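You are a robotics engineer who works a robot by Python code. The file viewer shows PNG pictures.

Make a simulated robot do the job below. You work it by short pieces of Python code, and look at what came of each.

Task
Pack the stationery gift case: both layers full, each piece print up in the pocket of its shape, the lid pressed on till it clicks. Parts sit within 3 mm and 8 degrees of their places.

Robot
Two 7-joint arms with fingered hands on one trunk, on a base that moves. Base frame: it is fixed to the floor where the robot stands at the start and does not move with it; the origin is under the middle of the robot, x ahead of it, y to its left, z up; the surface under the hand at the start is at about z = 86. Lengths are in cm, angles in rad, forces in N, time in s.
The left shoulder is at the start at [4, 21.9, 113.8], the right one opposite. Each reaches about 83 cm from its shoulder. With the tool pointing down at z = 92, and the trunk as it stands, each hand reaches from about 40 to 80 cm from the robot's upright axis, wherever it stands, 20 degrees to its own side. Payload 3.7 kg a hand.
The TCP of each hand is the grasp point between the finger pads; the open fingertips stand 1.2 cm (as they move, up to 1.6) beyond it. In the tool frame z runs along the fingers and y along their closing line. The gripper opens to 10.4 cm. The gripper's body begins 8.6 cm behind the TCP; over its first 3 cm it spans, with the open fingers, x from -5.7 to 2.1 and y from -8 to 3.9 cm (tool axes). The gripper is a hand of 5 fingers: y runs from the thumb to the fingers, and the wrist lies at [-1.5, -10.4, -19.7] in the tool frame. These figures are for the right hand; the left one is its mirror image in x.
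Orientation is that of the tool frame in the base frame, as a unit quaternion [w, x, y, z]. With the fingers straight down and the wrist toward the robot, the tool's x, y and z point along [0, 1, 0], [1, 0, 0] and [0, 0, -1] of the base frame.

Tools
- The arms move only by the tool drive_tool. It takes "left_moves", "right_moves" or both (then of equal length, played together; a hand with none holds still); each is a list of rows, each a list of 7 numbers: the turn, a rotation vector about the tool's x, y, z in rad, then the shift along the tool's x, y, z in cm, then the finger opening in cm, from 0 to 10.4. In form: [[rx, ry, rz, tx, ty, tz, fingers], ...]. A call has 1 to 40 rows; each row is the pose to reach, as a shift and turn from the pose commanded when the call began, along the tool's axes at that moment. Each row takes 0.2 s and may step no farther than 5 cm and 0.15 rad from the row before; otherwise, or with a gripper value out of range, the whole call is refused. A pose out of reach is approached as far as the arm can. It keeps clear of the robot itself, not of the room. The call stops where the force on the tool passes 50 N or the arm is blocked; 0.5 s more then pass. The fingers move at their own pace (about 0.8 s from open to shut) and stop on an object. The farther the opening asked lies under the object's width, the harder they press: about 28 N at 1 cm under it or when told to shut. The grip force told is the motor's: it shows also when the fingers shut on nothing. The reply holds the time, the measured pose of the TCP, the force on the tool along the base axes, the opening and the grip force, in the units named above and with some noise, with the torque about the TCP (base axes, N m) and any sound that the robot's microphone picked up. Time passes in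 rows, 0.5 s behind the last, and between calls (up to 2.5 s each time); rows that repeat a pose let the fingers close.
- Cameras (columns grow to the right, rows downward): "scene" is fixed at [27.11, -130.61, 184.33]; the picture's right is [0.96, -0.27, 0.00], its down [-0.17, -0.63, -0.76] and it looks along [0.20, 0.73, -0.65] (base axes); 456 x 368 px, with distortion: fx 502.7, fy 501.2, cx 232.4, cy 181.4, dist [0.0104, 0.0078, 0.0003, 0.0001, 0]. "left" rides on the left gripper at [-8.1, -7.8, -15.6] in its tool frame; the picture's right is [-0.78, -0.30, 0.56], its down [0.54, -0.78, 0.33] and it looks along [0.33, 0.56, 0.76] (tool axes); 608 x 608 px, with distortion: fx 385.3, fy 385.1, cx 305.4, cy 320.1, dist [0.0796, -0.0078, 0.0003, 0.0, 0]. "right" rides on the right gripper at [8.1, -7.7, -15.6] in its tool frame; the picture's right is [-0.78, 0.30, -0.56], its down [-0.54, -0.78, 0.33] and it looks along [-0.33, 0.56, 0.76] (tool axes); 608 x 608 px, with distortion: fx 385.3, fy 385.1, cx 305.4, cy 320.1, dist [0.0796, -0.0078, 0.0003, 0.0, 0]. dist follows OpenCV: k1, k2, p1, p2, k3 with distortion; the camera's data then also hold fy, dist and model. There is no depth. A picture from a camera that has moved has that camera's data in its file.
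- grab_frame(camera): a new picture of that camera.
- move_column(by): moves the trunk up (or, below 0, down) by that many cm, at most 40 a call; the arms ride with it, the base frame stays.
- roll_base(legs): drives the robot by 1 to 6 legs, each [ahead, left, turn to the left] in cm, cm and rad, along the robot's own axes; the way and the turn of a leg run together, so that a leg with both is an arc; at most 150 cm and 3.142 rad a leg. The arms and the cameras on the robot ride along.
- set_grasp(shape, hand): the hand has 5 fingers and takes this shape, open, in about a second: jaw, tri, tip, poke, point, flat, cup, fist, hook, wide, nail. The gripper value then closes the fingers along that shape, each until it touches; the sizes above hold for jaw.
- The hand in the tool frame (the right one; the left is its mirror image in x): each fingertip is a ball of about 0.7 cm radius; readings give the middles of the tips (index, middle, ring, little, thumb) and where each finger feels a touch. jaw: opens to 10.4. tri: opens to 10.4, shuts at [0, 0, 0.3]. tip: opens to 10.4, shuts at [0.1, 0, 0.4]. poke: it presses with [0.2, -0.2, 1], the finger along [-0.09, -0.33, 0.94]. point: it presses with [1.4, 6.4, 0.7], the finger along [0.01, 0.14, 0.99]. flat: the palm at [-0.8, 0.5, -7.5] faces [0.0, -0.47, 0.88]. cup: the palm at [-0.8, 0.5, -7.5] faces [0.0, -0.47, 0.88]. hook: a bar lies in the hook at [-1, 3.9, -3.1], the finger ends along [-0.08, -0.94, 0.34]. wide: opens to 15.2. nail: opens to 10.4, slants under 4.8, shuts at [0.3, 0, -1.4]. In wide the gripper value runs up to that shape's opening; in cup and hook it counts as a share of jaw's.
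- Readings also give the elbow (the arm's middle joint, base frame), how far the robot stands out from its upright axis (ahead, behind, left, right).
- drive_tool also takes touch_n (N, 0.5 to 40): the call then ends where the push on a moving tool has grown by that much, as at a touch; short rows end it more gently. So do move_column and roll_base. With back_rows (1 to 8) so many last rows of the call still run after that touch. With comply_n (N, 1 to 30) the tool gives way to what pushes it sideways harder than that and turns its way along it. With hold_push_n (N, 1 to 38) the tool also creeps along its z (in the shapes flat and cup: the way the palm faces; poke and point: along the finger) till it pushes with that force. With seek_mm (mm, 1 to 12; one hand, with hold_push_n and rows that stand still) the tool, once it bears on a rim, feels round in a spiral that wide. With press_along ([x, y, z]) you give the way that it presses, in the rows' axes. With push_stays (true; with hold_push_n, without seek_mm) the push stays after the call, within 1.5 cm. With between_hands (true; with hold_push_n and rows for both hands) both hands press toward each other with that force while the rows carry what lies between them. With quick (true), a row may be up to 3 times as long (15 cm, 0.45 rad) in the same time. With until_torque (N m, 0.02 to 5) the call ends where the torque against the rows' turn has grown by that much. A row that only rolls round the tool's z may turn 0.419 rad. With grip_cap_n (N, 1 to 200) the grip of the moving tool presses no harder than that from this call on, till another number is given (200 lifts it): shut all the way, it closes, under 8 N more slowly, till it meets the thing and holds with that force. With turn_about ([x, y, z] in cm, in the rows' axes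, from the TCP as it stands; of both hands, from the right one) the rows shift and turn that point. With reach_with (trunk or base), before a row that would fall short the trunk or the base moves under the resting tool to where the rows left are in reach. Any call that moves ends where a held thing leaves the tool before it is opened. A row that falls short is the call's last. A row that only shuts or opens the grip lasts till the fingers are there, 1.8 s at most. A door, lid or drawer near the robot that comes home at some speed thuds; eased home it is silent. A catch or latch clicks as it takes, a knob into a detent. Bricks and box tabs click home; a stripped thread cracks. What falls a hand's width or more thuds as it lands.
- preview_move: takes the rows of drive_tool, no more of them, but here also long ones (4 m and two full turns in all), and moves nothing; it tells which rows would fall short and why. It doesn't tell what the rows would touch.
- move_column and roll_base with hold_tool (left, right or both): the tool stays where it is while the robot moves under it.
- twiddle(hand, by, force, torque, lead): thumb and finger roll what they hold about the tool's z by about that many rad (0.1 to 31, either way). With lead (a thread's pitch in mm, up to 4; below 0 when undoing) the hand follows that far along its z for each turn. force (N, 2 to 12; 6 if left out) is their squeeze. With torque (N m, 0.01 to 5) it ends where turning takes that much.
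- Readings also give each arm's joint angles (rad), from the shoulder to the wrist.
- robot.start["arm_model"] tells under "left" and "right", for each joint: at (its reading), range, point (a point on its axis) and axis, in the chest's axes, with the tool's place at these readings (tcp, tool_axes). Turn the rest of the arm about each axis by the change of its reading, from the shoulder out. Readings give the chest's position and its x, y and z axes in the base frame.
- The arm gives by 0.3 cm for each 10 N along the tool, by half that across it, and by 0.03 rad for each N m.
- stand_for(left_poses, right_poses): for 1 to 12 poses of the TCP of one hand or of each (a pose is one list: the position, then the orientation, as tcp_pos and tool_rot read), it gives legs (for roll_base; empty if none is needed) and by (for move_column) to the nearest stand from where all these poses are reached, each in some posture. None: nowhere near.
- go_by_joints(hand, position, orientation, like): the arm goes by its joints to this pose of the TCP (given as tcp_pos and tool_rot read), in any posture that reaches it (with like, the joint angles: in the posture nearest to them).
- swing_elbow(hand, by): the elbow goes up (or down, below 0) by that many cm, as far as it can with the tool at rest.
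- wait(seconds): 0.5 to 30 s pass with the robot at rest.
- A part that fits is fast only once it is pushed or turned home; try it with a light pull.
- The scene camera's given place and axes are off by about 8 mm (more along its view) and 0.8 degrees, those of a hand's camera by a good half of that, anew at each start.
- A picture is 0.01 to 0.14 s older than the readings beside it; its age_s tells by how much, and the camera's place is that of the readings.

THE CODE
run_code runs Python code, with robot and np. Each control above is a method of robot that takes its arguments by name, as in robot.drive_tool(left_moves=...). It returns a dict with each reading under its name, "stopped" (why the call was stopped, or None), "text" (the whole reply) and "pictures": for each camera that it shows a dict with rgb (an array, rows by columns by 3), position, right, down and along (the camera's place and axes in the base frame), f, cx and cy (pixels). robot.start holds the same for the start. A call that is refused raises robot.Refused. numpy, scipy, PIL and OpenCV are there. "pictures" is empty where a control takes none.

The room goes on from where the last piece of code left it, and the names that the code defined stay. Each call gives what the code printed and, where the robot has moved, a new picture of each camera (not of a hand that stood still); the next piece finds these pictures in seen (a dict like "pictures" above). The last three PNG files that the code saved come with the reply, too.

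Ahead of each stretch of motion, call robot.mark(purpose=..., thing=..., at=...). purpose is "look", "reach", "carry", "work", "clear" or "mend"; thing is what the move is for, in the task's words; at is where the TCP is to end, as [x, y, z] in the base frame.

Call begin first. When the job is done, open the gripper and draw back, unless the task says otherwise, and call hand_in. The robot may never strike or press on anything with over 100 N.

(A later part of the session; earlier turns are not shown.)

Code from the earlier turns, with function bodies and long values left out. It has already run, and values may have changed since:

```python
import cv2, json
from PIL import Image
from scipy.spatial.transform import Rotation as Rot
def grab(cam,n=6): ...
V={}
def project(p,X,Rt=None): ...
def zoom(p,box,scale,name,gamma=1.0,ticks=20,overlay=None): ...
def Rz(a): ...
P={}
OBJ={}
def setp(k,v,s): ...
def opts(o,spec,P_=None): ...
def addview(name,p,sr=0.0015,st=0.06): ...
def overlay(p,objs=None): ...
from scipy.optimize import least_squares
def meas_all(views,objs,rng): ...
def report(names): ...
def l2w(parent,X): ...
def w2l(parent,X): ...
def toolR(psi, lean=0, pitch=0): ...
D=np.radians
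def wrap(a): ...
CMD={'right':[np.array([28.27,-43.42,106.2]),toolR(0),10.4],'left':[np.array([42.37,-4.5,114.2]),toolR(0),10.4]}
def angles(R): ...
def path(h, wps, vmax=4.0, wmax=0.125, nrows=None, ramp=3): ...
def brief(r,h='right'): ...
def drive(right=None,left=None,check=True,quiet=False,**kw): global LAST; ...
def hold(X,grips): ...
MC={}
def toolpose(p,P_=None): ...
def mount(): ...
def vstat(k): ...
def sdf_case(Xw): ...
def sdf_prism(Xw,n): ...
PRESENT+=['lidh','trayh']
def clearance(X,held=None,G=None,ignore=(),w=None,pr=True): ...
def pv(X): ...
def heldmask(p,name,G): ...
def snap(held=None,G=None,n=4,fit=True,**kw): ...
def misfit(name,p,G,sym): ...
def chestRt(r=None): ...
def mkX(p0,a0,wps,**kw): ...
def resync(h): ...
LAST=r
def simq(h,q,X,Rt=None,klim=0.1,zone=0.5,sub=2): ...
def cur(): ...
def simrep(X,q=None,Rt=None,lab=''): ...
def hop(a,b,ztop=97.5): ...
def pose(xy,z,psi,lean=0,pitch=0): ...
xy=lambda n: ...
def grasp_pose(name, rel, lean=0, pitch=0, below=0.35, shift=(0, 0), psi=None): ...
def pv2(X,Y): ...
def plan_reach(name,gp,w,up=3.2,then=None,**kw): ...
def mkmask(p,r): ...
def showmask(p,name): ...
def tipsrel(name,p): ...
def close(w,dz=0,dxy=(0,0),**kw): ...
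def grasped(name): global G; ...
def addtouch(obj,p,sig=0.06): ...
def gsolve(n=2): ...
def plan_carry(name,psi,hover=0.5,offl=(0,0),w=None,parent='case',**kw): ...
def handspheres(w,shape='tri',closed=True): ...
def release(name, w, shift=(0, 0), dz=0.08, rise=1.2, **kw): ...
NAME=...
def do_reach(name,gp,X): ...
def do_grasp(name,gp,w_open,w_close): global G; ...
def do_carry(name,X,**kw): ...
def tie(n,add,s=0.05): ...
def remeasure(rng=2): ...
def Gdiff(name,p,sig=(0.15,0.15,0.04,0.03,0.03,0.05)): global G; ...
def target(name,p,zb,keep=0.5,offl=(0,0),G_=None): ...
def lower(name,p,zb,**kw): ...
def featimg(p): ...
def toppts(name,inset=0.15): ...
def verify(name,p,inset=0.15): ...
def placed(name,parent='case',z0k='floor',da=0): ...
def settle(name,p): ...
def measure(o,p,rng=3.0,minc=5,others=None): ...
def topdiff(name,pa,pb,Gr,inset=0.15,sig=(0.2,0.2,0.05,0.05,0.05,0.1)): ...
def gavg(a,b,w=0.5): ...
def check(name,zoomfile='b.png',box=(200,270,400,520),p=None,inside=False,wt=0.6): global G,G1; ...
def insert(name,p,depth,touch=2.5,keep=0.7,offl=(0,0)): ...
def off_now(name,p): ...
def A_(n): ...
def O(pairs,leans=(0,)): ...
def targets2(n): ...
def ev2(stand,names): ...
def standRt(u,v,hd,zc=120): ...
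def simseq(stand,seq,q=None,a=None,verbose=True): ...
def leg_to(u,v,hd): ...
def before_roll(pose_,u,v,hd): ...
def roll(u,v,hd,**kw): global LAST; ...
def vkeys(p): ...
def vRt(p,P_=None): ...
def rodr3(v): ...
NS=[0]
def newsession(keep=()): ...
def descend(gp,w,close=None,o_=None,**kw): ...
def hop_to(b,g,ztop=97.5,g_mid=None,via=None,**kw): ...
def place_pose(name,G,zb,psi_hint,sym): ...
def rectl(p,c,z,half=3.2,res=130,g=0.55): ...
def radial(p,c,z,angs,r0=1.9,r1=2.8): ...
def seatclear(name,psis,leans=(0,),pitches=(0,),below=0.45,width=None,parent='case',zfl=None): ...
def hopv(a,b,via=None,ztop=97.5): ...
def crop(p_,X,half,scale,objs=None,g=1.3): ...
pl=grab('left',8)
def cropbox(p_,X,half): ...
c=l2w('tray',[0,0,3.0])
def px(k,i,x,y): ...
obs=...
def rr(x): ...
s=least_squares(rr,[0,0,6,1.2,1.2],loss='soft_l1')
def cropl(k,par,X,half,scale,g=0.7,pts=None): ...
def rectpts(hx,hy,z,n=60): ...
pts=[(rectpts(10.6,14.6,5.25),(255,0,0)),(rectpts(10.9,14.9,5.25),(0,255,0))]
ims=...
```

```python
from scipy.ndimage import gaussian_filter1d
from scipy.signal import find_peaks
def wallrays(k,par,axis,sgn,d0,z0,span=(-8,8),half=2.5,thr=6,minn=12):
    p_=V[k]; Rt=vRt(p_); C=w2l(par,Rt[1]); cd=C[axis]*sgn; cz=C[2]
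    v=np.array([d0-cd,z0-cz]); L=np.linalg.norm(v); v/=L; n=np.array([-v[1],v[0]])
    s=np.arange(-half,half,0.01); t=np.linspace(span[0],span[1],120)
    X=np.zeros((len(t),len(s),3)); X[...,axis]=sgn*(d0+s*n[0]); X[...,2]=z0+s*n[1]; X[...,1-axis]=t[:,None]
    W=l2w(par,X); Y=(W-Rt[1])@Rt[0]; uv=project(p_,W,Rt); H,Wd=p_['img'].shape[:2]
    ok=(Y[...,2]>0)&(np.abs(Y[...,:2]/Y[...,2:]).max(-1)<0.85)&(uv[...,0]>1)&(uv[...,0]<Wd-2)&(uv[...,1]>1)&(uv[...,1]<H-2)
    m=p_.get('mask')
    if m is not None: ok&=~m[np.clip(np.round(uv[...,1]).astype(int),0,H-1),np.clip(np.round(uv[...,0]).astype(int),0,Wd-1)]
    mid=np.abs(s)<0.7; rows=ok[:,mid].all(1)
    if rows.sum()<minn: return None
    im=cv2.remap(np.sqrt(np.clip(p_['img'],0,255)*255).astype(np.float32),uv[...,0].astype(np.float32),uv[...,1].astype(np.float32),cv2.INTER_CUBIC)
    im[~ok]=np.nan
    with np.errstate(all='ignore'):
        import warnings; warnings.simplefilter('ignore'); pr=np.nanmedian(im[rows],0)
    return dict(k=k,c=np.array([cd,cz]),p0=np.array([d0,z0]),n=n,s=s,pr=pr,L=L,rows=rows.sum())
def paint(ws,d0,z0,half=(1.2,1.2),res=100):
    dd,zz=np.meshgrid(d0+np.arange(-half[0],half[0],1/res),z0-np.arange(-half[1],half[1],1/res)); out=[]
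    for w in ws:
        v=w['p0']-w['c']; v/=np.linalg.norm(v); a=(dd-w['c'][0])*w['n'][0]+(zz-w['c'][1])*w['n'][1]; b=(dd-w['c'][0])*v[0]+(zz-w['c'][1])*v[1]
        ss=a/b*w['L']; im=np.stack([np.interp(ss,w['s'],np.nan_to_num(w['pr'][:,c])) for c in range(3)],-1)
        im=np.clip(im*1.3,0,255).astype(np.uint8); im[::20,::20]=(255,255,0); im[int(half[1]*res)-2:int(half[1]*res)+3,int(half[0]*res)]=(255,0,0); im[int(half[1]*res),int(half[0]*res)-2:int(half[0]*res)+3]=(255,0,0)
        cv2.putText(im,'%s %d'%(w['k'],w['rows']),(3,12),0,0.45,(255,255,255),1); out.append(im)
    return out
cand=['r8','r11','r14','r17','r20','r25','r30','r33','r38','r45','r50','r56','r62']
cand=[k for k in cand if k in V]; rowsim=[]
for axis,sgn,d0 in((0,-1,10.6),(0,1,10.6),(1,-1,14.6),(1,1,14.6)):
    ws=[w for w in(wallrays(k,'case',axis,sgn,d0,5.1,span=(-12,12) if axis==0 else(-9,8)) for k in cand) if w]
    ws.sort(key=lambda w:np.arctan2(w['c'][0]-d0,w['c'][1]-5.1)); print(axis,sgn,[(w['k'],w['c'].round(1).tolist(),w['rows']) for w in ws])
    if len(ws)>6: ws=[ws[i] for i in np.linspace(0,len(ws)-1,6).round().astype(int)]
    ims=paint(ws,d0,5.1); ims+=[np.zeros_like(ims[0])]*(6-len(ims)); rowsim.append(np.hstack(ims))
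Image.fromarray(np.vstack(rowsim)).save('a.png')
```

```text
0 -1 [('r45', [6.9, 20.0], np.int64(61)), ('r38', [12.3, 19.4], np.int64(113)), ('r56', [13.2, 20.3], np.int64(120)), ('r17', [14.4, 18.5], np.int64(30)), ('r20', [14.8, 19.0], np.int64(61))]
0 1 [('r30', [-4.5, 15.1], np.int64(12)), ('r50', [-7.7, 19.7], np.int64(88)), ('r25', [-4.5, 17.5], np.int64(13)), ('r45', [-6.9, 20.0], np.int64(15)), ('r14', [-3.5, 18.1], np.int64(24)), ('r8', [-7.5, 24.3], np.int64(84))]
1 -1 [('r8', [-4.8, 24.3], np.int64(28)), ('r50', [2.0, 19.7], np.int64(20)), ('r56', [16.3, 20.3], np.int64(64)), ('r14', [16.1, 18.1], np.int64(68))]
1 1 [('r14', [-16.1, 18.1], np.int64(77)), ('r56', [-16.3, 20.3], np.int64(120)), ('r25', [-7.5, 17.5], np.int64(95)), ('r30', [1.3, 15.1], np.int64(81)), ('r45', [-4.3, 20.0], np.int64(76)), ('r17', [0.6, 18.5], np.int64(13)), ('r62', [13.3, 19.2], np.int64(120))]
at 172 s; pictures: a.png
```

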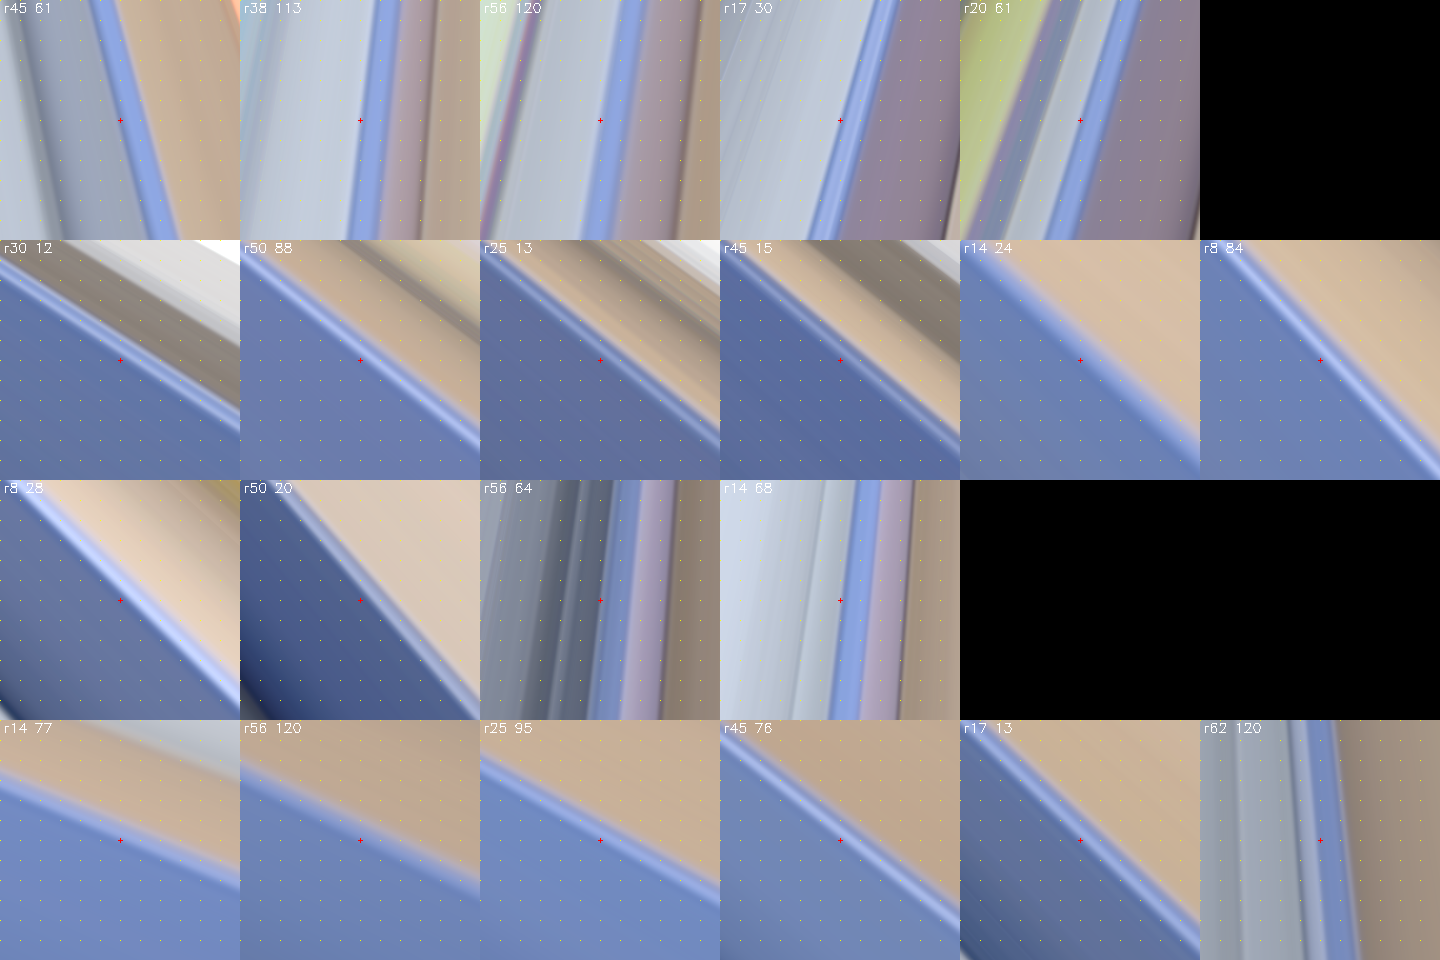

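```python
import time
names=['tray','high','pent','blue','half','leads','tri','trap','rhomb','lid']
t0=time.time()
for st in [(19.5,-8,10),(23,-2,12),(23,-6,12),(23,-6,25),(21,-4,10)]:
    Rb,tb=standRt(*st); o=ev2((tb[0],tb[1],D(st[2]),120),names)
    print(st,{n:o[n][0] for n in names},round(time.time()-t0))
    if time.time()-t0>100: break
```

```text
(19.5, -8, 10) {'tray': (-1, 68.6, 166.3, 0), 'high': (0.6, -22.5, 76.3, 0), 'pent': (0.63, 87.6, 58.3, 0), 'blue': (0.49, 30, 60, 0), 'half': (0.61, 92, 166.3, 0), 'leads': (0.17, 62, 76.3, 0), 'tri': (0.21, 127.7, 106.3, 0), 'trap': (0.41, 76.6, -13.7, 0), 'rhomb': (0.33, 47.3, 134.9, -10), 'lid': (0.41, -0.6, -13.7, 0)} 0
(23, -2, 12) {'tray': (0.61, 68.6, 166.3, -5), 'high': (0.72, 67.5, 166.3, -20), 'pent': (0.5, 51.6, 22.3, 0), 'blue': (0.24, 30, 60, 0), 'half': (0.42, 92, 166.3, 0), 'leads': (0.38, 152, 166.3, 0), 'tri': (0.14, 127.7, 106.3, 0), 'trap': (0.32, 76.6, -13.7, -20), 'rhomb': (0.31, 47.3, 134.9, -10), 'lid': (0.34, -0.6, -13.7, 0)} 0
(23, -6, 12) {'tray': (0.42, 68.6, 166.3, -5), 'high': (0.59, 67.5, 166.3, -20), 'pent': (0.63, 87.6, 58.3, 0), 'blue': (0.31, 30, 60, 0), 'half': (0.43, 92, 166.3, 0), 'leads': (0.35, 152, 166.3, -10), 'tri': (-1, 127.7, 106.3, 0), 'trap': (0.35, 76.6, -13.7, -10), 'rhomb': (0.4, 47.3, 134.9, -10), 'lid': (0.39, -0.6, -13.7, 0)} 1
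(23, -6, 25) {'tray': (0.74, 68.6, 166.3, -5), 'high': (0.79, 67.5, 166.3, -10), 'pent': (0.45, 51.6, 22.3, 0), 'blue': (0.14, 30, 60, 0), 'half': (0.3, 92, 166.3, 0), 'leads': (0.26, 152, 166.3, 0), 'tri': (-1, 127.7, 106.3, 0), 'trap': (0.26, 76.6, -13.7, -20), 'rhomb': (0.28, 47.3, 134.9, -10), 'lid': (0.32, -0.6, -13.7, 0)} 1
(21, -4, 10) {'tray': (0.17, 68.6, 166.3, -5), 'high': (0.62, 67.5, 166.3, -20), 'pent': (0.63, 87.6, 58.3, 0), 'blue': (0.36, 30, 60, 0), 'half': (0.52, 92, 166.3, 0), 'leads': (0.43, 152, 166.3, -10), 'tri': (0.19, 127.7, 106.3, 0), 'trap': (0.38, 76.6, -13.7, -10), 'rhomb': (0.3, 47.3, 134.9, -10), 'lid': (0.45, -0.6, -13.7, 0)} 1
at 172 s; pictures: none, as the robot has not moved
```

```python
def simtray(st,le=0,pi=-2):
    Rt=standRt(*st); q=np.array(LAST['right_joint angles'])
    ga=pose([P['tray.x'],P['tray.y']],P['zt']+P['tray.h']+1.1,np.degrees(P['tray.a'])+90,le,pi)
    gb=pose([P['case.x'],P['case.y']],P['zt']+3.9+1.1,np.degrees(P['case.a'])+180,le,pi)
    b=before_roll(ga+[0,0,6,0,0,0],*st); X=hop_to(b,4.0); q=simrep(np.r_[[cur()],X],lab='reach')
    q=simrep(np.linspace(ga+[0,0,6,0,0,0],ga,5),q,Rt,lab='down '); q=simrep(hop(ga,gb,99),q,Rt,lab='carry'); return q,gb
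for st in [(23,-2,12),(23.5,-2,16),(23,-3,18)]:
    print(st); q,gb=simtray(st)
```

```text
(23, -2, 12)
reach end q [ 1.4   0.41 -1.37  0.76  1.83 -1.03 -0.79] elbow [ 55. -39. 116.] lowest [ 55. -26. 115.] margin 0.40 j2 row 0 q2max 0.52 err 0.00
down  end q [ 1.31  0.41 -1.37  0.75  1.83 -0.95 -0.84] elbow [ 61. -32. 113.] lowest [ 61. -32. 113.] margin 0.71 j4 row 3 q2max 0.44 err 0.00
carry end q [ 1.26  0.4  -1.45  1.57  1.97 -1.55 -1.55] elbow [ 61. -32. 111.] lowest [ 61. -32. 111.] margin 0.43 j6 row 15 q2max 0.55 err 0.00
(23.5, -2, 16)
reach end q [ 1.4   0.57 -1.41  0.94  1.83 -0.98 -0.69] elbow [ 54. -44. 116.] lowest [ 55. -26. 115.] margin 0.40 j2 row 0 q2max 0.63 err 0.00
down  end q [ 1.3   0.57 -1.41  0.93  1.83 -0.9  -0.75] elbow [ 63. -35. 113.] lowest [ 63. -35. 113.] margin 0.89 j4 row 3 q2max 0.60 err 0.00
carry end q [ 1.26  0.5  -1.46  1.66  1.98 -1.5  -1.51] elbow [ 63. -33. 112.] lowest [ 63. -33. 112.] margin 0.48 j6 row 15 q2max 0.68 err 0.00
(23, -3, 18)
reach end q [ 1.4   0.59 -1.41  0.93  1.83 -0.97 -0.69] elbow [ 54. -44. 117.] lowest [ 55. -26. 115.] margin 0.40 j2 row 0 q2max 0.65 err 0.00
down  end q [ 1.3   0.59 -1.41  0.91  1.83 -0.89 -0.74] elbow [ 63. -35. 113.] lowest [ 63. -35. 113.] margin 0.88 j4 row 3 q2max 0.62 err 0.00
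carry end q [ 1.26  0.52 -1.45  1.64  1.98 -1.49 -1.51] elbow [ 63. -33. 112.] lowest [ 63. -33. 112.] margin 0.49 j6 row 15 q2max 0.70 err 0.00
at 172 s; pictures: none, as the robot has not moved
```

```python
print(NAME.get('tray'),NAME.get('lid'))
NAME['tray']='the tray of the upper layer'; NAME['trayh']=NAME['tray']
ST=(23,-2.5,14)
ga=pose([P['tray.x'],P['tray.y']],P['zt']+P['tray.h']+1.1,np.degrees(P['tray.a'])+90,0,-2)
b=before_roll(ga+[0,0,5.5,0,0,0],*ST); X=hop_to(b,6.0,ztop=98); X0=np.r_[[cur()],X]
clearance(X0); simrep(X0); print(pv(X),b)
robot.mark(purpose='reach',thing=NAME['tray'],at=ga[:3].tolist())
r=drive(X)
r=roll(*ST)
r=robot.set_grasp(shape='tri',hand='right'); LAST=r; SHAPE='tri'; CMD['right'][2]=10.4; brief(r)
p=snap(fit=False); zoom(p,(0,0,608,608),2,'a.png',1.0,0,overlay(p,['tray','trayh']+[n for n in OBJ if n.startswith('p_') and OBJ[n]['parent']=='tray']))
```

```text
upper tray lid
clear [('sharp@', (1.23, 0.0, [0.0, 2.7, 0.4])), ('case', (1.88, 0.0, [0.2, 3.8, -1.9])), ('crayons@', (1.96, 0.0, [0.0, -2.7, 0.3]))]
 end q [ 1.39  0.46 -1.37  0.81  1.82 -1.   -0.76] elbow [ 55. -41. 116.] lowest [ 55. -26. 115.] margin 0.40 j2 row 0 q2max 0.56 err 0.00
every row is in reach [ 85.153 -17.605  95.288   1.122   0.     -0.035]
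right t 174.8 tcp [ 85.25 -17.73  95.36] ang [63.98 -0.01 -2.  ] cmd-meas [-0.1   0.13 -0.07] F [0.0, -0.6, 0.1] T [-0.03, 0.02, -0.02] w 5.94 gf 0.0 stop None
    right joints allow a turn about the tool's z of: [2.269, -0.175]
right t 176.4 tcp [90.07 -7.97 95.24] ang [68.8   0.25 -1.94] cmd-meas [-0.2  -0.11  0.08] F [0.3, 0.2, 0.6] T [-0.03, -0.01, 0.0] w 5.94 gf 0.0 stop None
leg [5.43, 3.15, 0.0743] base [21.6, -8.16, 0.242] wanted [21.57 -8.37] 0.244 chest [22.26, -8.17, 120.47] [[0.9708, 0.24, -0.0053], [-0.24, 0.9708, -0.0009], [0.005, 0.0021, 1.0]]
right t 177.3 tcp [89.86 -8.29 95.37] ang [68.67  0.18 -2.18] cmd-meas [ 0.01  0.21 -0.05] F [-0.7, 0.1, 0.5] T [-0.02, 0.02, 0.02] w 9.64 gf 0.0 stop None
at 178 s; pictures: scene, right, left, a.png
```

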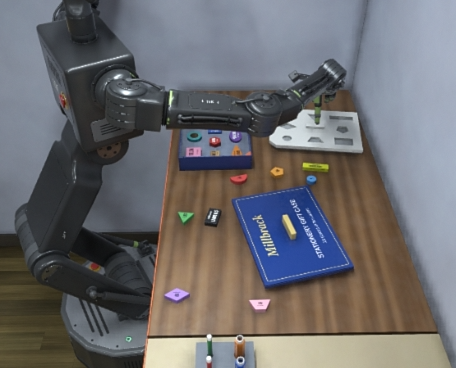

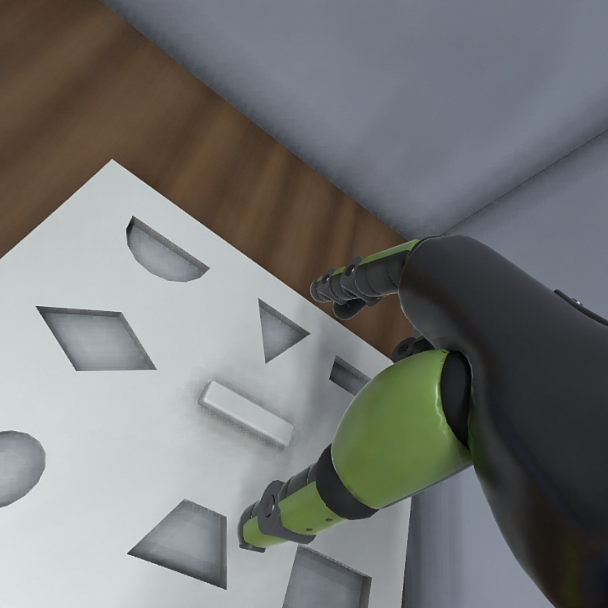

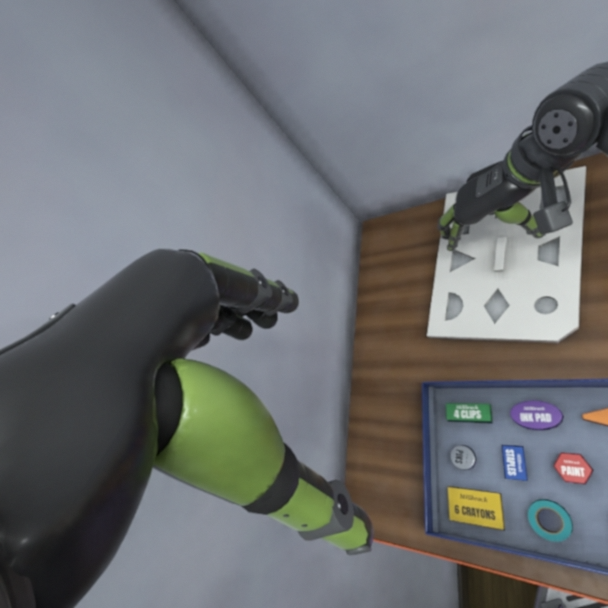

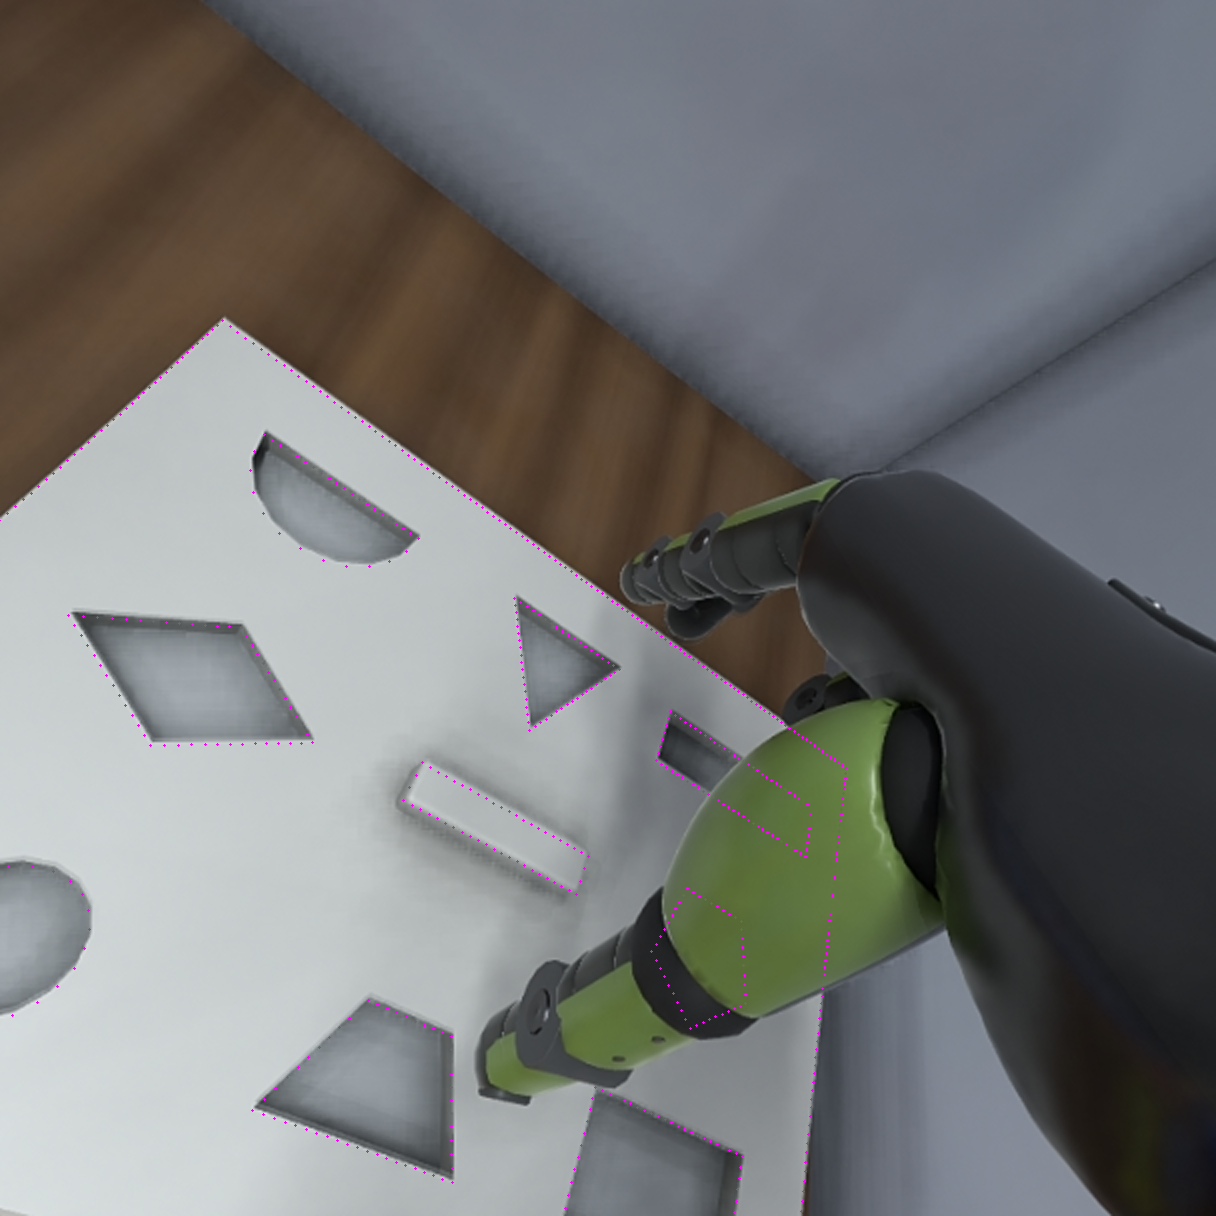

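```python
pr_=p
pl=grab('left',10); addview('l3',pl); m=np.zeros((608,608),np.uint8)
cv2.fillPoly(m,[np.array([(432,250),(436,205),(500,150),(535,100),(608,55),(608,160),(575,170),(578,228),(535,245),(495,222),(465,250)],np.int32)],1); pl['mask']=m>0; pl['objs']=list(PRESENT)
newsession(keep=(pr_['name'],'l3'))
OBJ['trayh']['skip']=False
for rng in (4,3,2,1.5):
    for k in (pr_['name'],'l3'): MC[k]=meas_all([k],[n for n in V[k]['objs'] if not OBJ[n].get('skip') and n not in('rim',)],rng)
    sd=gsolve(2)
vstat(pr_['name']); vstat('l3')
print([(k,round(P[k],4)) for k in P if k.startswith('s%d.'%(NS[0]-1))])
report(['case','tray','trayh']+[n for n in OBJ if n.startswith('p_') and OBJ[n]['parent']=='tray'])
print({k:round(sd[k],4) for k in sd if k.startswith(('case.','tray.'))})
zoom(pl,(400,150,608,590),3.2,'a.png',0.8,0,overlay(pl,[n for n in PRESENT if n not in('rim',)]))
```

```text
r63 n 681 med|r| 0.11 corr [ 0.    -0.001 -0.002 -0.003  0.001  0.082]
l3 n 301 med|r| 0.20 corr [ 0.    -0.001 -0.001 -0.013 -0.031  0.013]
[('s1.x', np.float64(0.0633)), ('s1.y', np.float64(0.0532)), ('s1.a', np.float64(0.0014)), ('s1.z', np.float64(0.0134))]
case       x 57.78 y -2.86 a -13.6 h 5.27 dims [21.8 29.8]
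tray       x 90.04 y -8.22 a -21.4 h 2.50 dims [29.   21.01  2.31]
trayh      x -0.00 y -0.00 a 0.0 h 0.94 dims [5.94 1.3 ]
p_half     x -8.94 y 6.40 a -90.0 h 2.50 dims [5.39 2.77]
p_tri      x -0.01 y 6.59 a -90.0 h 2.50 dims [4.8  4.17]
p_high     x 8.92 y 6.58 a 0.0 h 2.50 dims [7.8  2.19]
p_rhomb    x -8.93 y -0.00 a 0.0 h 2.50 dims [6.37 3.82]
p_pent     x 8.93 y -0.01 a -90.0 h 2.50 dims [2.22]
p_blue     x -8.92 y -6.60 a 0.0 h 2.50 dims [2.95]
p_trap     x 0.00 y -6.51 a 90.0 h 2.50 dims [5.31 2.54 2.79]
p_leads    x 8.93 y -6.61 a 0.0 h 2.50 dims [5.79 3.58]
{'case.x': np.float64(0.0352), 'case.y': np.float64(0.0267), 'case.a': np.float64(0.0008), 'case.d0': np.float64(0.01), 'case.d1': np.float64(0.01), 'case.h': np.float64(0.01), 'tray.x': np.float64(0.0347), 'tray.y': np.float64(0.0362), 'tray.a': np.float64(0.0008), 'tray.d0': np.float64(0.0196), 'tray.d1': np.float64(0.0142), 'tray.d2': np.float64(0.0189), 'tray.h': np.float64(0.0079)}
at 178 s; pictures: a.png
```

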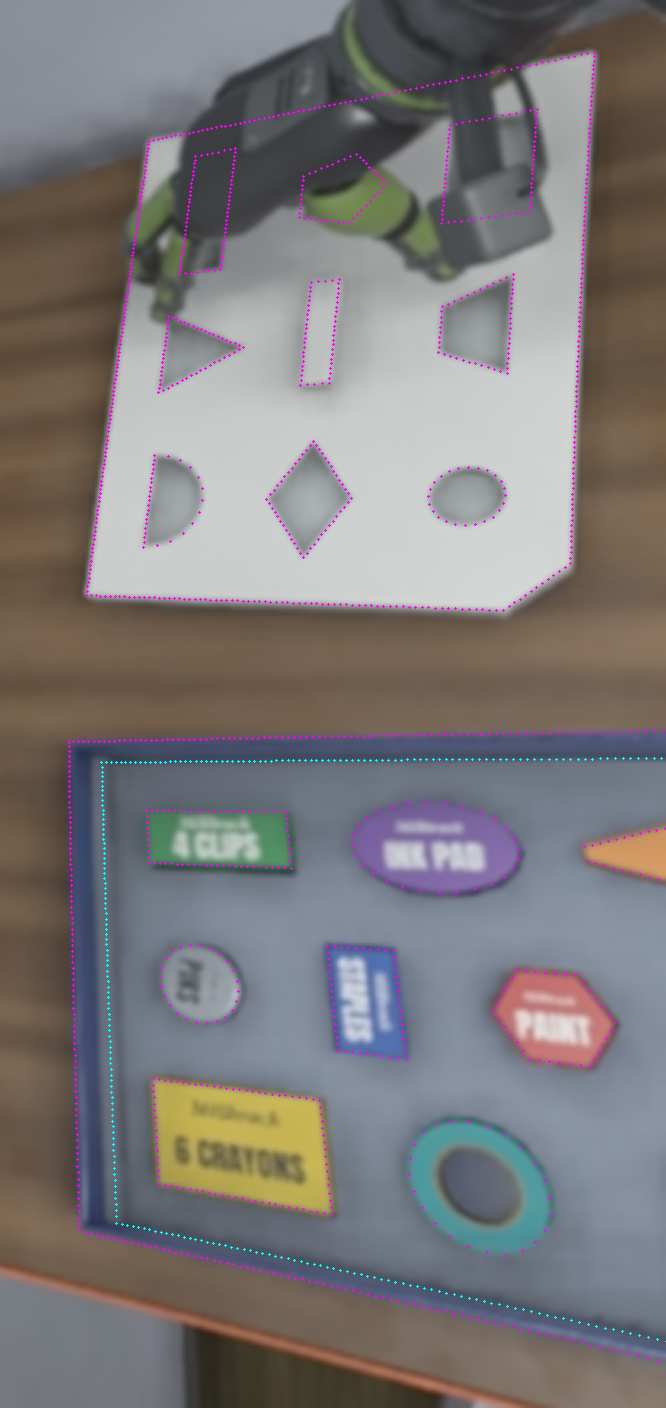

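```python
gp=grasp_pose('trayh',90,0,-2,below=P['trayh.h']-0.72); print(gp,CMD['right'][0]-toolpose(pr_)[0])
robot.mark(purpose='reach',thing=NAME['tray'],at=gp[:3].tolist())
a=cur(); X=path('right',[(np.r_[gp[:2],gp[2]+3.0],gp[3:6],3.2),(gp[:3],gp[3:6],2.8)],vmax=1.4,ramp=2); X=hold(X,[2.6,0.1,0.1]); print(X[:,[2,6]].round(2).tolist())
r=drive(X,grip_cap_n=16)
p=snap(fit=False); print(r['right_fingertips'])
zoom(p,(180,260,400,520),4,'a.png',1.0,0,overlay(p,['trayh']))
```

```text
[90.025 -8.268 89.757  1.198  0.    -0.035] [-0.105  0.016 -0.038]
[[94.82, 9.06], [93.81, 6.82], [92.54, 4.76], [91.28, 3.46], [90.26, 2.92], [89.76, 2.8], [89.76, 2.6], [89.76, 0.1], [89.76, 0.1]]
right t 180.8 tcp [89.95 -8.16 89.8 ] ang [68.67  0.18 -2.18] cmd-meas [ 0.08 -0.11 -0.04] F [0.6, -0.4, 1.5] T [0.04, 0.02, 0.01] w 1.46 gf 15.8 stop None
    right_mean force: [0.17, 0.22, 0.68]
    right_touch: [[0.81, 0.78, 0.44], [-0.95, 0.8, 0.16], -, -, [0.07, -0.59, 0.24]]
    right joints allow a turn about the tool's z of: [2.269, -0.175]
[[0.82, 1.25, 0.38], [-0.86, 1.32, 0.26], [-2.4, -0.37, -6.6], [-3.72, -0.52, -7.11], [0.03, -1.16, 0.11]]
at 181 s; pictures: scene, right, a.png
```

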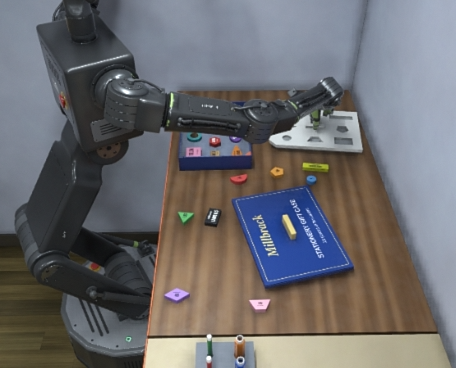

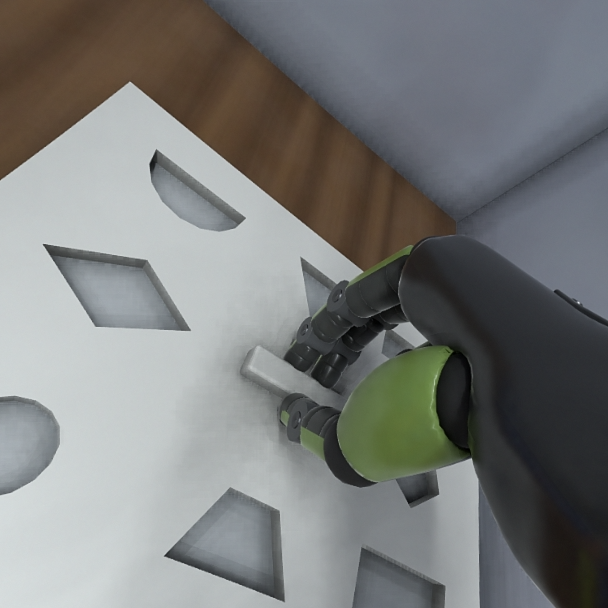

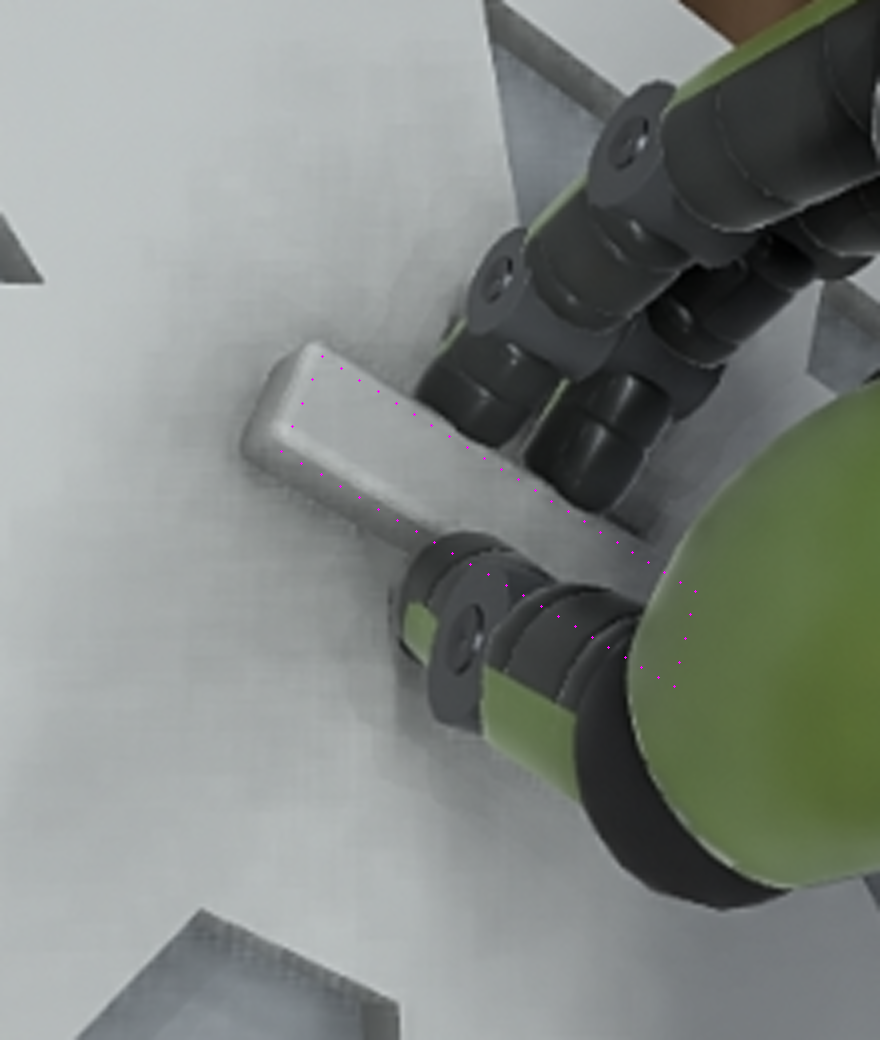

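```python
TP=['p_half','p_tri','p_high','p_rhomb','p_pent','p_blue','p_trap','p_leads']
def objframe(par): return Rz(P[par+'.a']),np.array([P[par+'.x'],P[par+'.y'],P['zt']])
def relfit(p,par,objs,Rt0,rngs=(5,3,2,1.5),sig=(1,1,1,.1,.1,.1),mask=None,pr=True):
    # Rt0: camera pose in the object's frame (origin on the table under its middle); refined from the edges of objs
    Ro,to=objframe(par); q=dict(p); q.update(cam='none',name='tmp',objs=[par]+objs); q.pop('sess',None)
    if mask is not None: q['mask']=mask
    def cam(d):
        Q=Rot.from_rotvec(d[3:]).as_matrix(); return Ro@Q.T@Rt0[0],to+Ro@Q.T@(Rt0[1]-d[:3])
    d=np.zeros(6)
    for rng in rngs:
        q['nom']=cam(d); q['Rt']=q['nom']; ms=[m for m in(measure(OBJ[n],q,rng) for n in objs) if m is not None]
        X=np.concatenate([opts(m['o'],m['s']) for m in ms]); uv=np.concatenate([m['uv'] for m in ms]); nr=np.concatenate([m['nr'] for m in ms]); w0=np.concatenate([m['w'] for m in ms])
        rf=lambda d:((project(q,X,cam(d))-uv)*nr).sum(1)
        for it in range(3):
            w=w0/0.6*np.sqrt(0.5/(1+(rf(d)/0.7)**2)); s=least_squares(lambda d:np.r_[rf(d)*w,d/np.array(sig)],d); d=s.x
    sdv=np.sqrt(np.diag(np.linalg.inv(s.jac.T@s.jac)))
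    if pr: print('relfit',par,'d',d[:3].round(3),np.degrees(d[3:]).round(2),'n',len(X),'med %.2f'%np.median(np.abs(rf(d))),'sd',sdv[:3].round(3),np.degrees(sdv[3:]).round(2))
    R,t=cam(d); q['nom']=(R,t); q['Rt']=(R,t); return (Ro.T@R,Ro.T@(t-to)),q
def camin(par,p):
    Ro,to=objframe(par); R,t=vRt(p); return Ro.T@R,Ro.T@(t-to)
def Gof(Rt):
    Rm,tm=mount(); R=Rm@Rt[0].T; return R,tm-R@Rt[1]
def Rtof(G):
    Rm,tm=mount(); return G[0].T@Rm,G[0].T@(tm-G[1])
pg=p; Rt,qg=relfit(pg,'tray',['tray']+TP,camin('tray',pg)); GT=Gof(Rt); print(GT[1],np.degrees(angles(GT[0].T)))
T=np.array(LAST['right_fingertips'])[[0,1,4]]; print('tips in tray',((T-GT[1])@GT[0]-[0,0,P['tray.h']]).round(2))
def hbox(hx,hy,h): return np.r_[rectpts(hx,hy,P['tray.h'],25),rectpts(hx,hy,P['tray.h']+h,25)]
ims=[]
for q in (qg,V['r63'],V['r5'],V['r60']):
    Rt_=q['nom'] if q is qg else vRt(q); u=project(q,l2w('tray',[[-2,0,3.0]]),Rt_)[0]; x0=int(np.clip(u[0]-30,0,548)); y0=int(np.clip(u[1]-30,0,548))
    im=q['img'][y0:y0+60,x0:x0+60]; lo,hi=np.percentile(im[im.mean(-1)>70],[2,99.5]); im=np.clip((cv2.resize(im,None,fx=10,fy=10,interpolation=cv2.INTER_CUBIC)-lo)/(hi-lo)*255,0,255).astype(np.uint8)
    for z,col in((0,(0,255,255)),(1.1,(255,0,255))):
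        for a in (project(q,l2w('tray',rectpts(3,0.6,P['tray.h']+z,25)),Rt_)-[x0,y0]+0.5)*10-0.5: cv2.circle(im,(int(a[0]),int(a[1])),1,col,-1)
    ims.append(im)
Image.fromarray(np.vstack([np.hstack(ims[:2]),np.hstack(ims[2:])])).save('a.png')
```

```text
relfit tray d [-0.233  0.12  -0.01 ] [ 0.07 -0.06  0.02] n 631 med 0.09 sd [0.003 0.003 0.005] [0.04 0.03 0.02]
[0.084 0.003 3.652] [90.037  0.127 -2.055]
tips in tray [[-0.73  1.13  0.82]
 [ 0.95  1.2   0.94]
 [ 0.06 -1.29  1.  ]]
at 181 s; pictures: a.png
```

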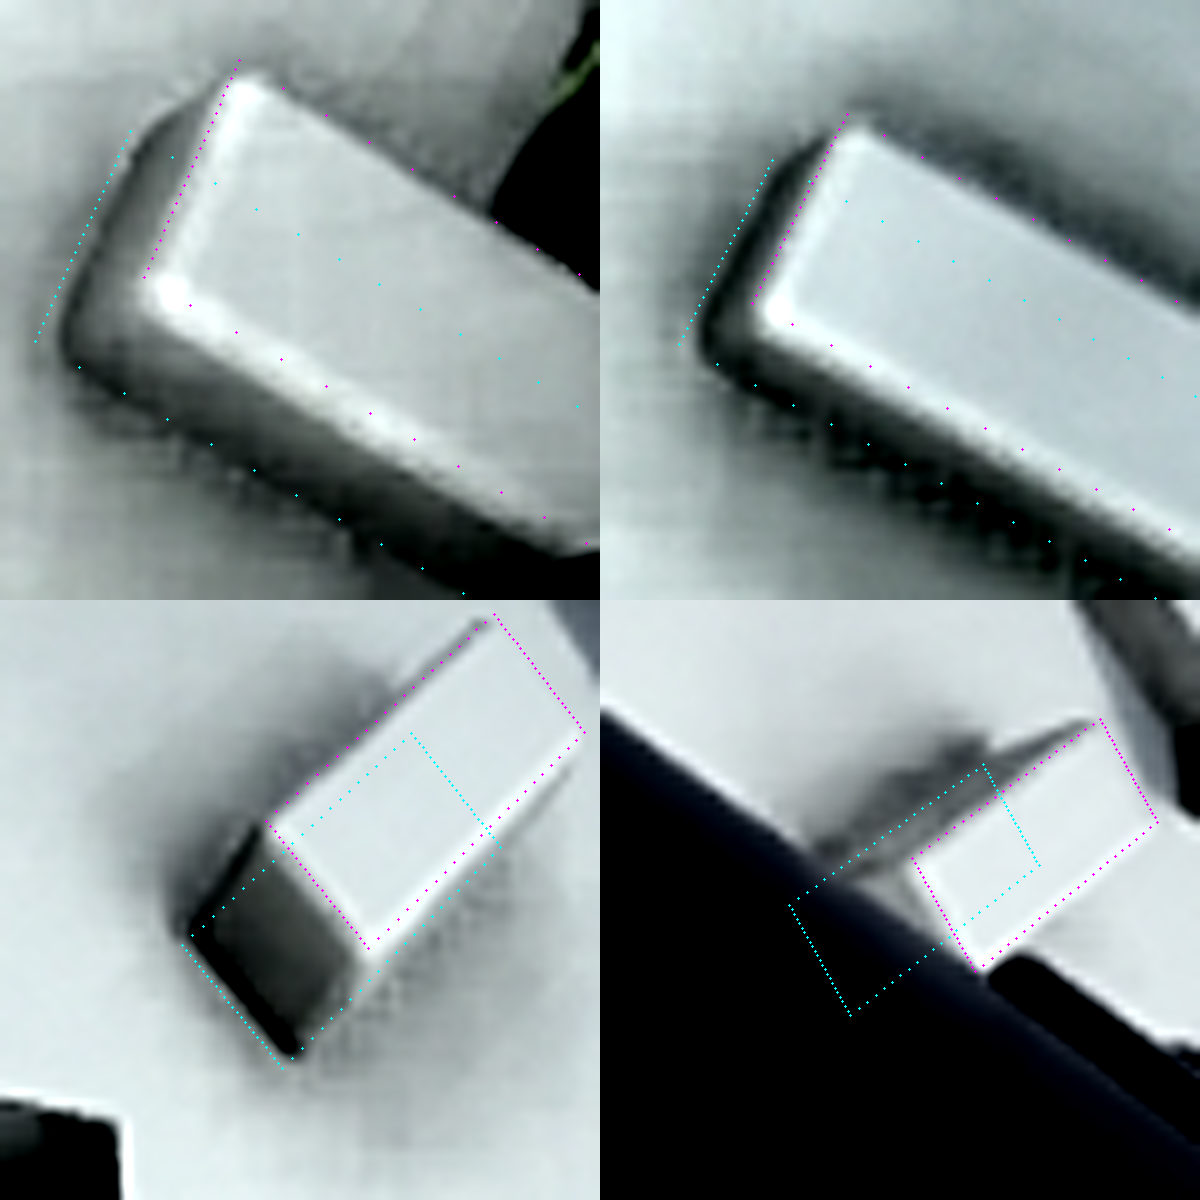

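```python
setp('trayh.d0',6.0,0.02); setp('trayh.d1',1.2,0.02); setp('trayh.h',1.1,0.02); OBJ['trayh']['skip']=True
for k in MC: MC[k]=[m for m in MC[k] if m['o']['name']!='trayh']
robot.mark(purpose='carry',thing=NAME['tray'],at=[P['case.x'],P['case.y'],P['zt']+3.9+1.15])
a=cur(); X=np.array([a+[0,0,z,0,0,0,0] for z in(0.25,0.7,1.2,1.5)]); r=drive(X,check=False)
def tips(n=8):
    rs=[robot.grab_frame(camera='right') for i in range(n)]
    return rs
rs=tips(); print([k for k in rs[0] if k!='pictures'])
p=snap(fit=False); Rt2,q2=relfit(p,'tray',['tray']+TP,Rt); G2=Gof(Rt2); print(G2[1],np.degrees(angles(G2[0].T)))
T=np.array(LAST['right_fingertips'])[[0,1,4]]; print('tips in tray',((T-G2[1])@G2[0]-[0,0,P['tray.h']]).round(2))
```

```text
right t 182.1 tcp [90.07 -8.14 91.23] ang [68.68  0.04 -2.09] cmd-meas [-0.04 -0.13  0.03] F [1.2, 0.6, -1.5] T [-0.02, -0.03, 0.0] w 1.4 gf 16.3 stop None
    right_touch: [[0.83, 0.82, 0.43], [-0.85, 0.76, 0.29], -, -, [0.08, -0.54, 0.2]]
    right joints allow a turn about the tool's z of: [2.269, -0.175]
['stopped', 'text', 'taken']
relfit tray d [ 0.1   -0.02  -0.029] [-0.42 -1.67  0.6 ] n 630 med 0.09 sd [0.003 0.003 0.005] [0.04 0.03 0.02]
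[-0.016 -0.018  3.681] [89.443  1.8   -2.463]
tips in tray [[-0.72  1.13  0.88]
 [ 0.96  1.18  0.95]
 [ 0.03 -1.27  0.99]]
at 182 s; pictures: scene, right
```

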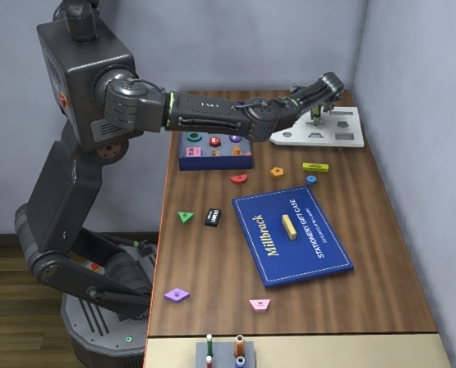

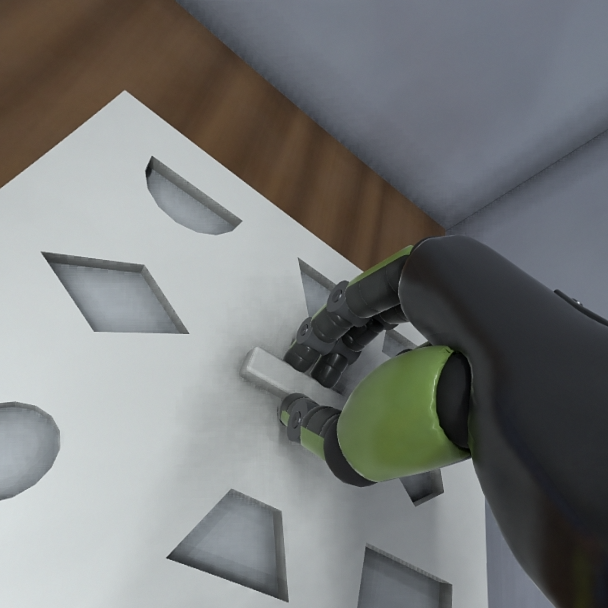

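```python
p=snap(fit=False); Rt3,q3=relfit(p,'tray',['tray']+TP,Rt2); GT=Gof(Rt3); print(GT[1],np.degrees(angles(GT[0].T)))
TB=P['tray.h']-1.1
def tray_target(G,zb,off=(0,0),da=0):
    Rp=Rz(P['case.a']+np.pi/2+da); Rt_=Rp@G[0].T; an=angles(Rt_); an[0]=D(166)+wrap(an[0]-D(166))
    return np.r_[l2w('case',[off[0],off[1],zb-TB])-Rt_@G[1],an]
def plateclear(X,G,hx,hy,zb,skip=()):
    gx,gy=np.meshgrid(np.linspace(-hx,hx,60),np.linspace(-hy,hy,44)); B=np.c_[gx.ravel(),gy.ravel(),np.full(gx.size,zb)]@G[0].T+G[1]; out=[]
    X=np.concatenate([np.linspace(X[i],X[i+1],2,endpoint=False) for i in range(len(X)-1)]+[X[-1:]])
    for x in X:
        W=x[:3]+B@toolR(*x[3:6]).T; u=W[:,:2]@np.array([np.cos(D(-15)),np.sin(D(-15))])
        out.append((sdf_case(W).min(),W[:,2].min()-P['zt'],107-u.max(),u.min()))
    return np.array(out)
b=tray_target(GT,5.9); print(b[:3],np.degrees(b[3:]))
a=cur(); X=path('right',[([a[0],a[1],98.5],np.r_[a[3],b[4:6]],None),([b[0],b[1],99.5],b[3:6],None),(b[:3],b[3:6],None)],vmax=3.0,wmax=0.1,ramp=4); X0=np.r_[[a],X]
print(len(X)); print(plateclear(X0,GT,14.5,10.5,TB)[::2].round(1)); simrep(X0); print(pv(X))
```

```text
relfit tray d [ 0. -0.  0.] [-0. -0. -0.] n 630 med 0.09 sd [0.003 0.003 0.005] [0.04 0.03 0.02]
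[-0.016 -0.018  3.681] [89.443  1.8   -2.463]
[57.941 -2.8   94.373] [165.81    1.8    -2.463]
22
[[ 6.   2.2  2.4 73.6]
 [ 6.   2.9  2.5 73.6]
 [ 5.8  4.3  2.9 73.4]
 [ 5.4  6.1  4.4 72.9]
 [ 4.5  7.6  5.9 71. ]
 [ 3.5  8.6  6.9 68.3]
 [ 4.   9.2  8.  65.7]
 [ 4.4  9.7  9.3 63.3]
 [ 4.8 10.  10.8 61. ]
 [ 4.9 10.3 12.4 58.9]
 [ 5.  10.4 14.2 57. ]
 [ 5.1 10.5 16.2 55.2]
 [ 5.2 10.6 18.3 53.6]
 [ 5.2 10.6 20.6 52.2]
 [ 5.1 10.5 23.  50.9]
 [ 5.  10.4 25.6 49.8]
 [ 4.8 10.2 28.4 48.9]
 [ 4.5  9.9 31.3 48.1]
 [ 4.1  9.5 34.3 47.4]
 [ 3.3  8.7 37.1 46.9]
 [ 2.3  7.7 39.2 46.5]
 [ 1.1  6.5 39.6 45.8]
 [ 0.5  5.9 39.6 45.7]]
 end q [ 1.28  0.4  -1.39  1.55  1.99 -1.62 -1.49] elbow [ 61. -32. 112.] lowest [ 61. -32. 112.] margin 0.37 j6 row 19 q2max 0.54 err 0.00
every row is in reach
at 182 s; pictures: scene
```

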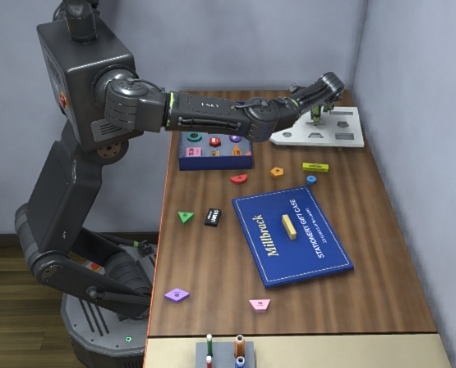

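```python
b=tray_target(GT,6.3)
a=cur(); X=path('right',[([a[0],a[1],98.5],np.r_[a[3],b[4:6]],None),([b[0],b[1],99.5],b[3:6],None),(b[:3],b[3:6],None)],vmax=3.0,wmax=0.1,ramp=4)
r=drive(X)
p=snap(fit=False); Rt4,q4=relfit(p,'tray',['tray']+TP,Rt3,rngs=(8,5,3,2,1.5)); GT=Gof(Rt4); print(GT[1],np.degrees(angles(GT[0].T)))
T=np.array(LAST['right_fingertips'])[[0,1,4]]; print('tips in tray',((T-GT[1])@GT[0]-[0,0,P['tray.h']]).round(2))
pl=grab('left',10); zoom(pl,(380,300,608,608),4,'a.png',0.9,20)
```

```text
right t 186.9 tcp [57.8  -2.71 94.81] ang [165.66   1.79  -2.55] cmd-meas [ 0.14 -0.09 -0.04] F [0.0, -0.6, -0.9] T [0.02, 0.01, -0.02] w 1.43 gf 16.1 stop None
    right_touch: [[0.88, 0.79, 0.32], [-0.79, 0.83, 0.26], -, -, [0.03, -0.61, 0.27]]
    right joints allow a turn about the tool's z of: [3.84, -1.92]
relfit tray d [-0.071 -0.032  0.01 ] [-0.43  0.36  0.22] n 629 med 0.09 sd [0.003 0.003 0.005] [0.04 0.03 0.02]
[ 0.055 -0.051  3.672] [89.239  1.446 -2.893]
tips in tray [[-0.73  1.04  0.86]
 [ 0.95  1.09  0.91]
 [ 0.07 -1.22  1.08]]
at 187 s; pictures: scene, right, a.png
```

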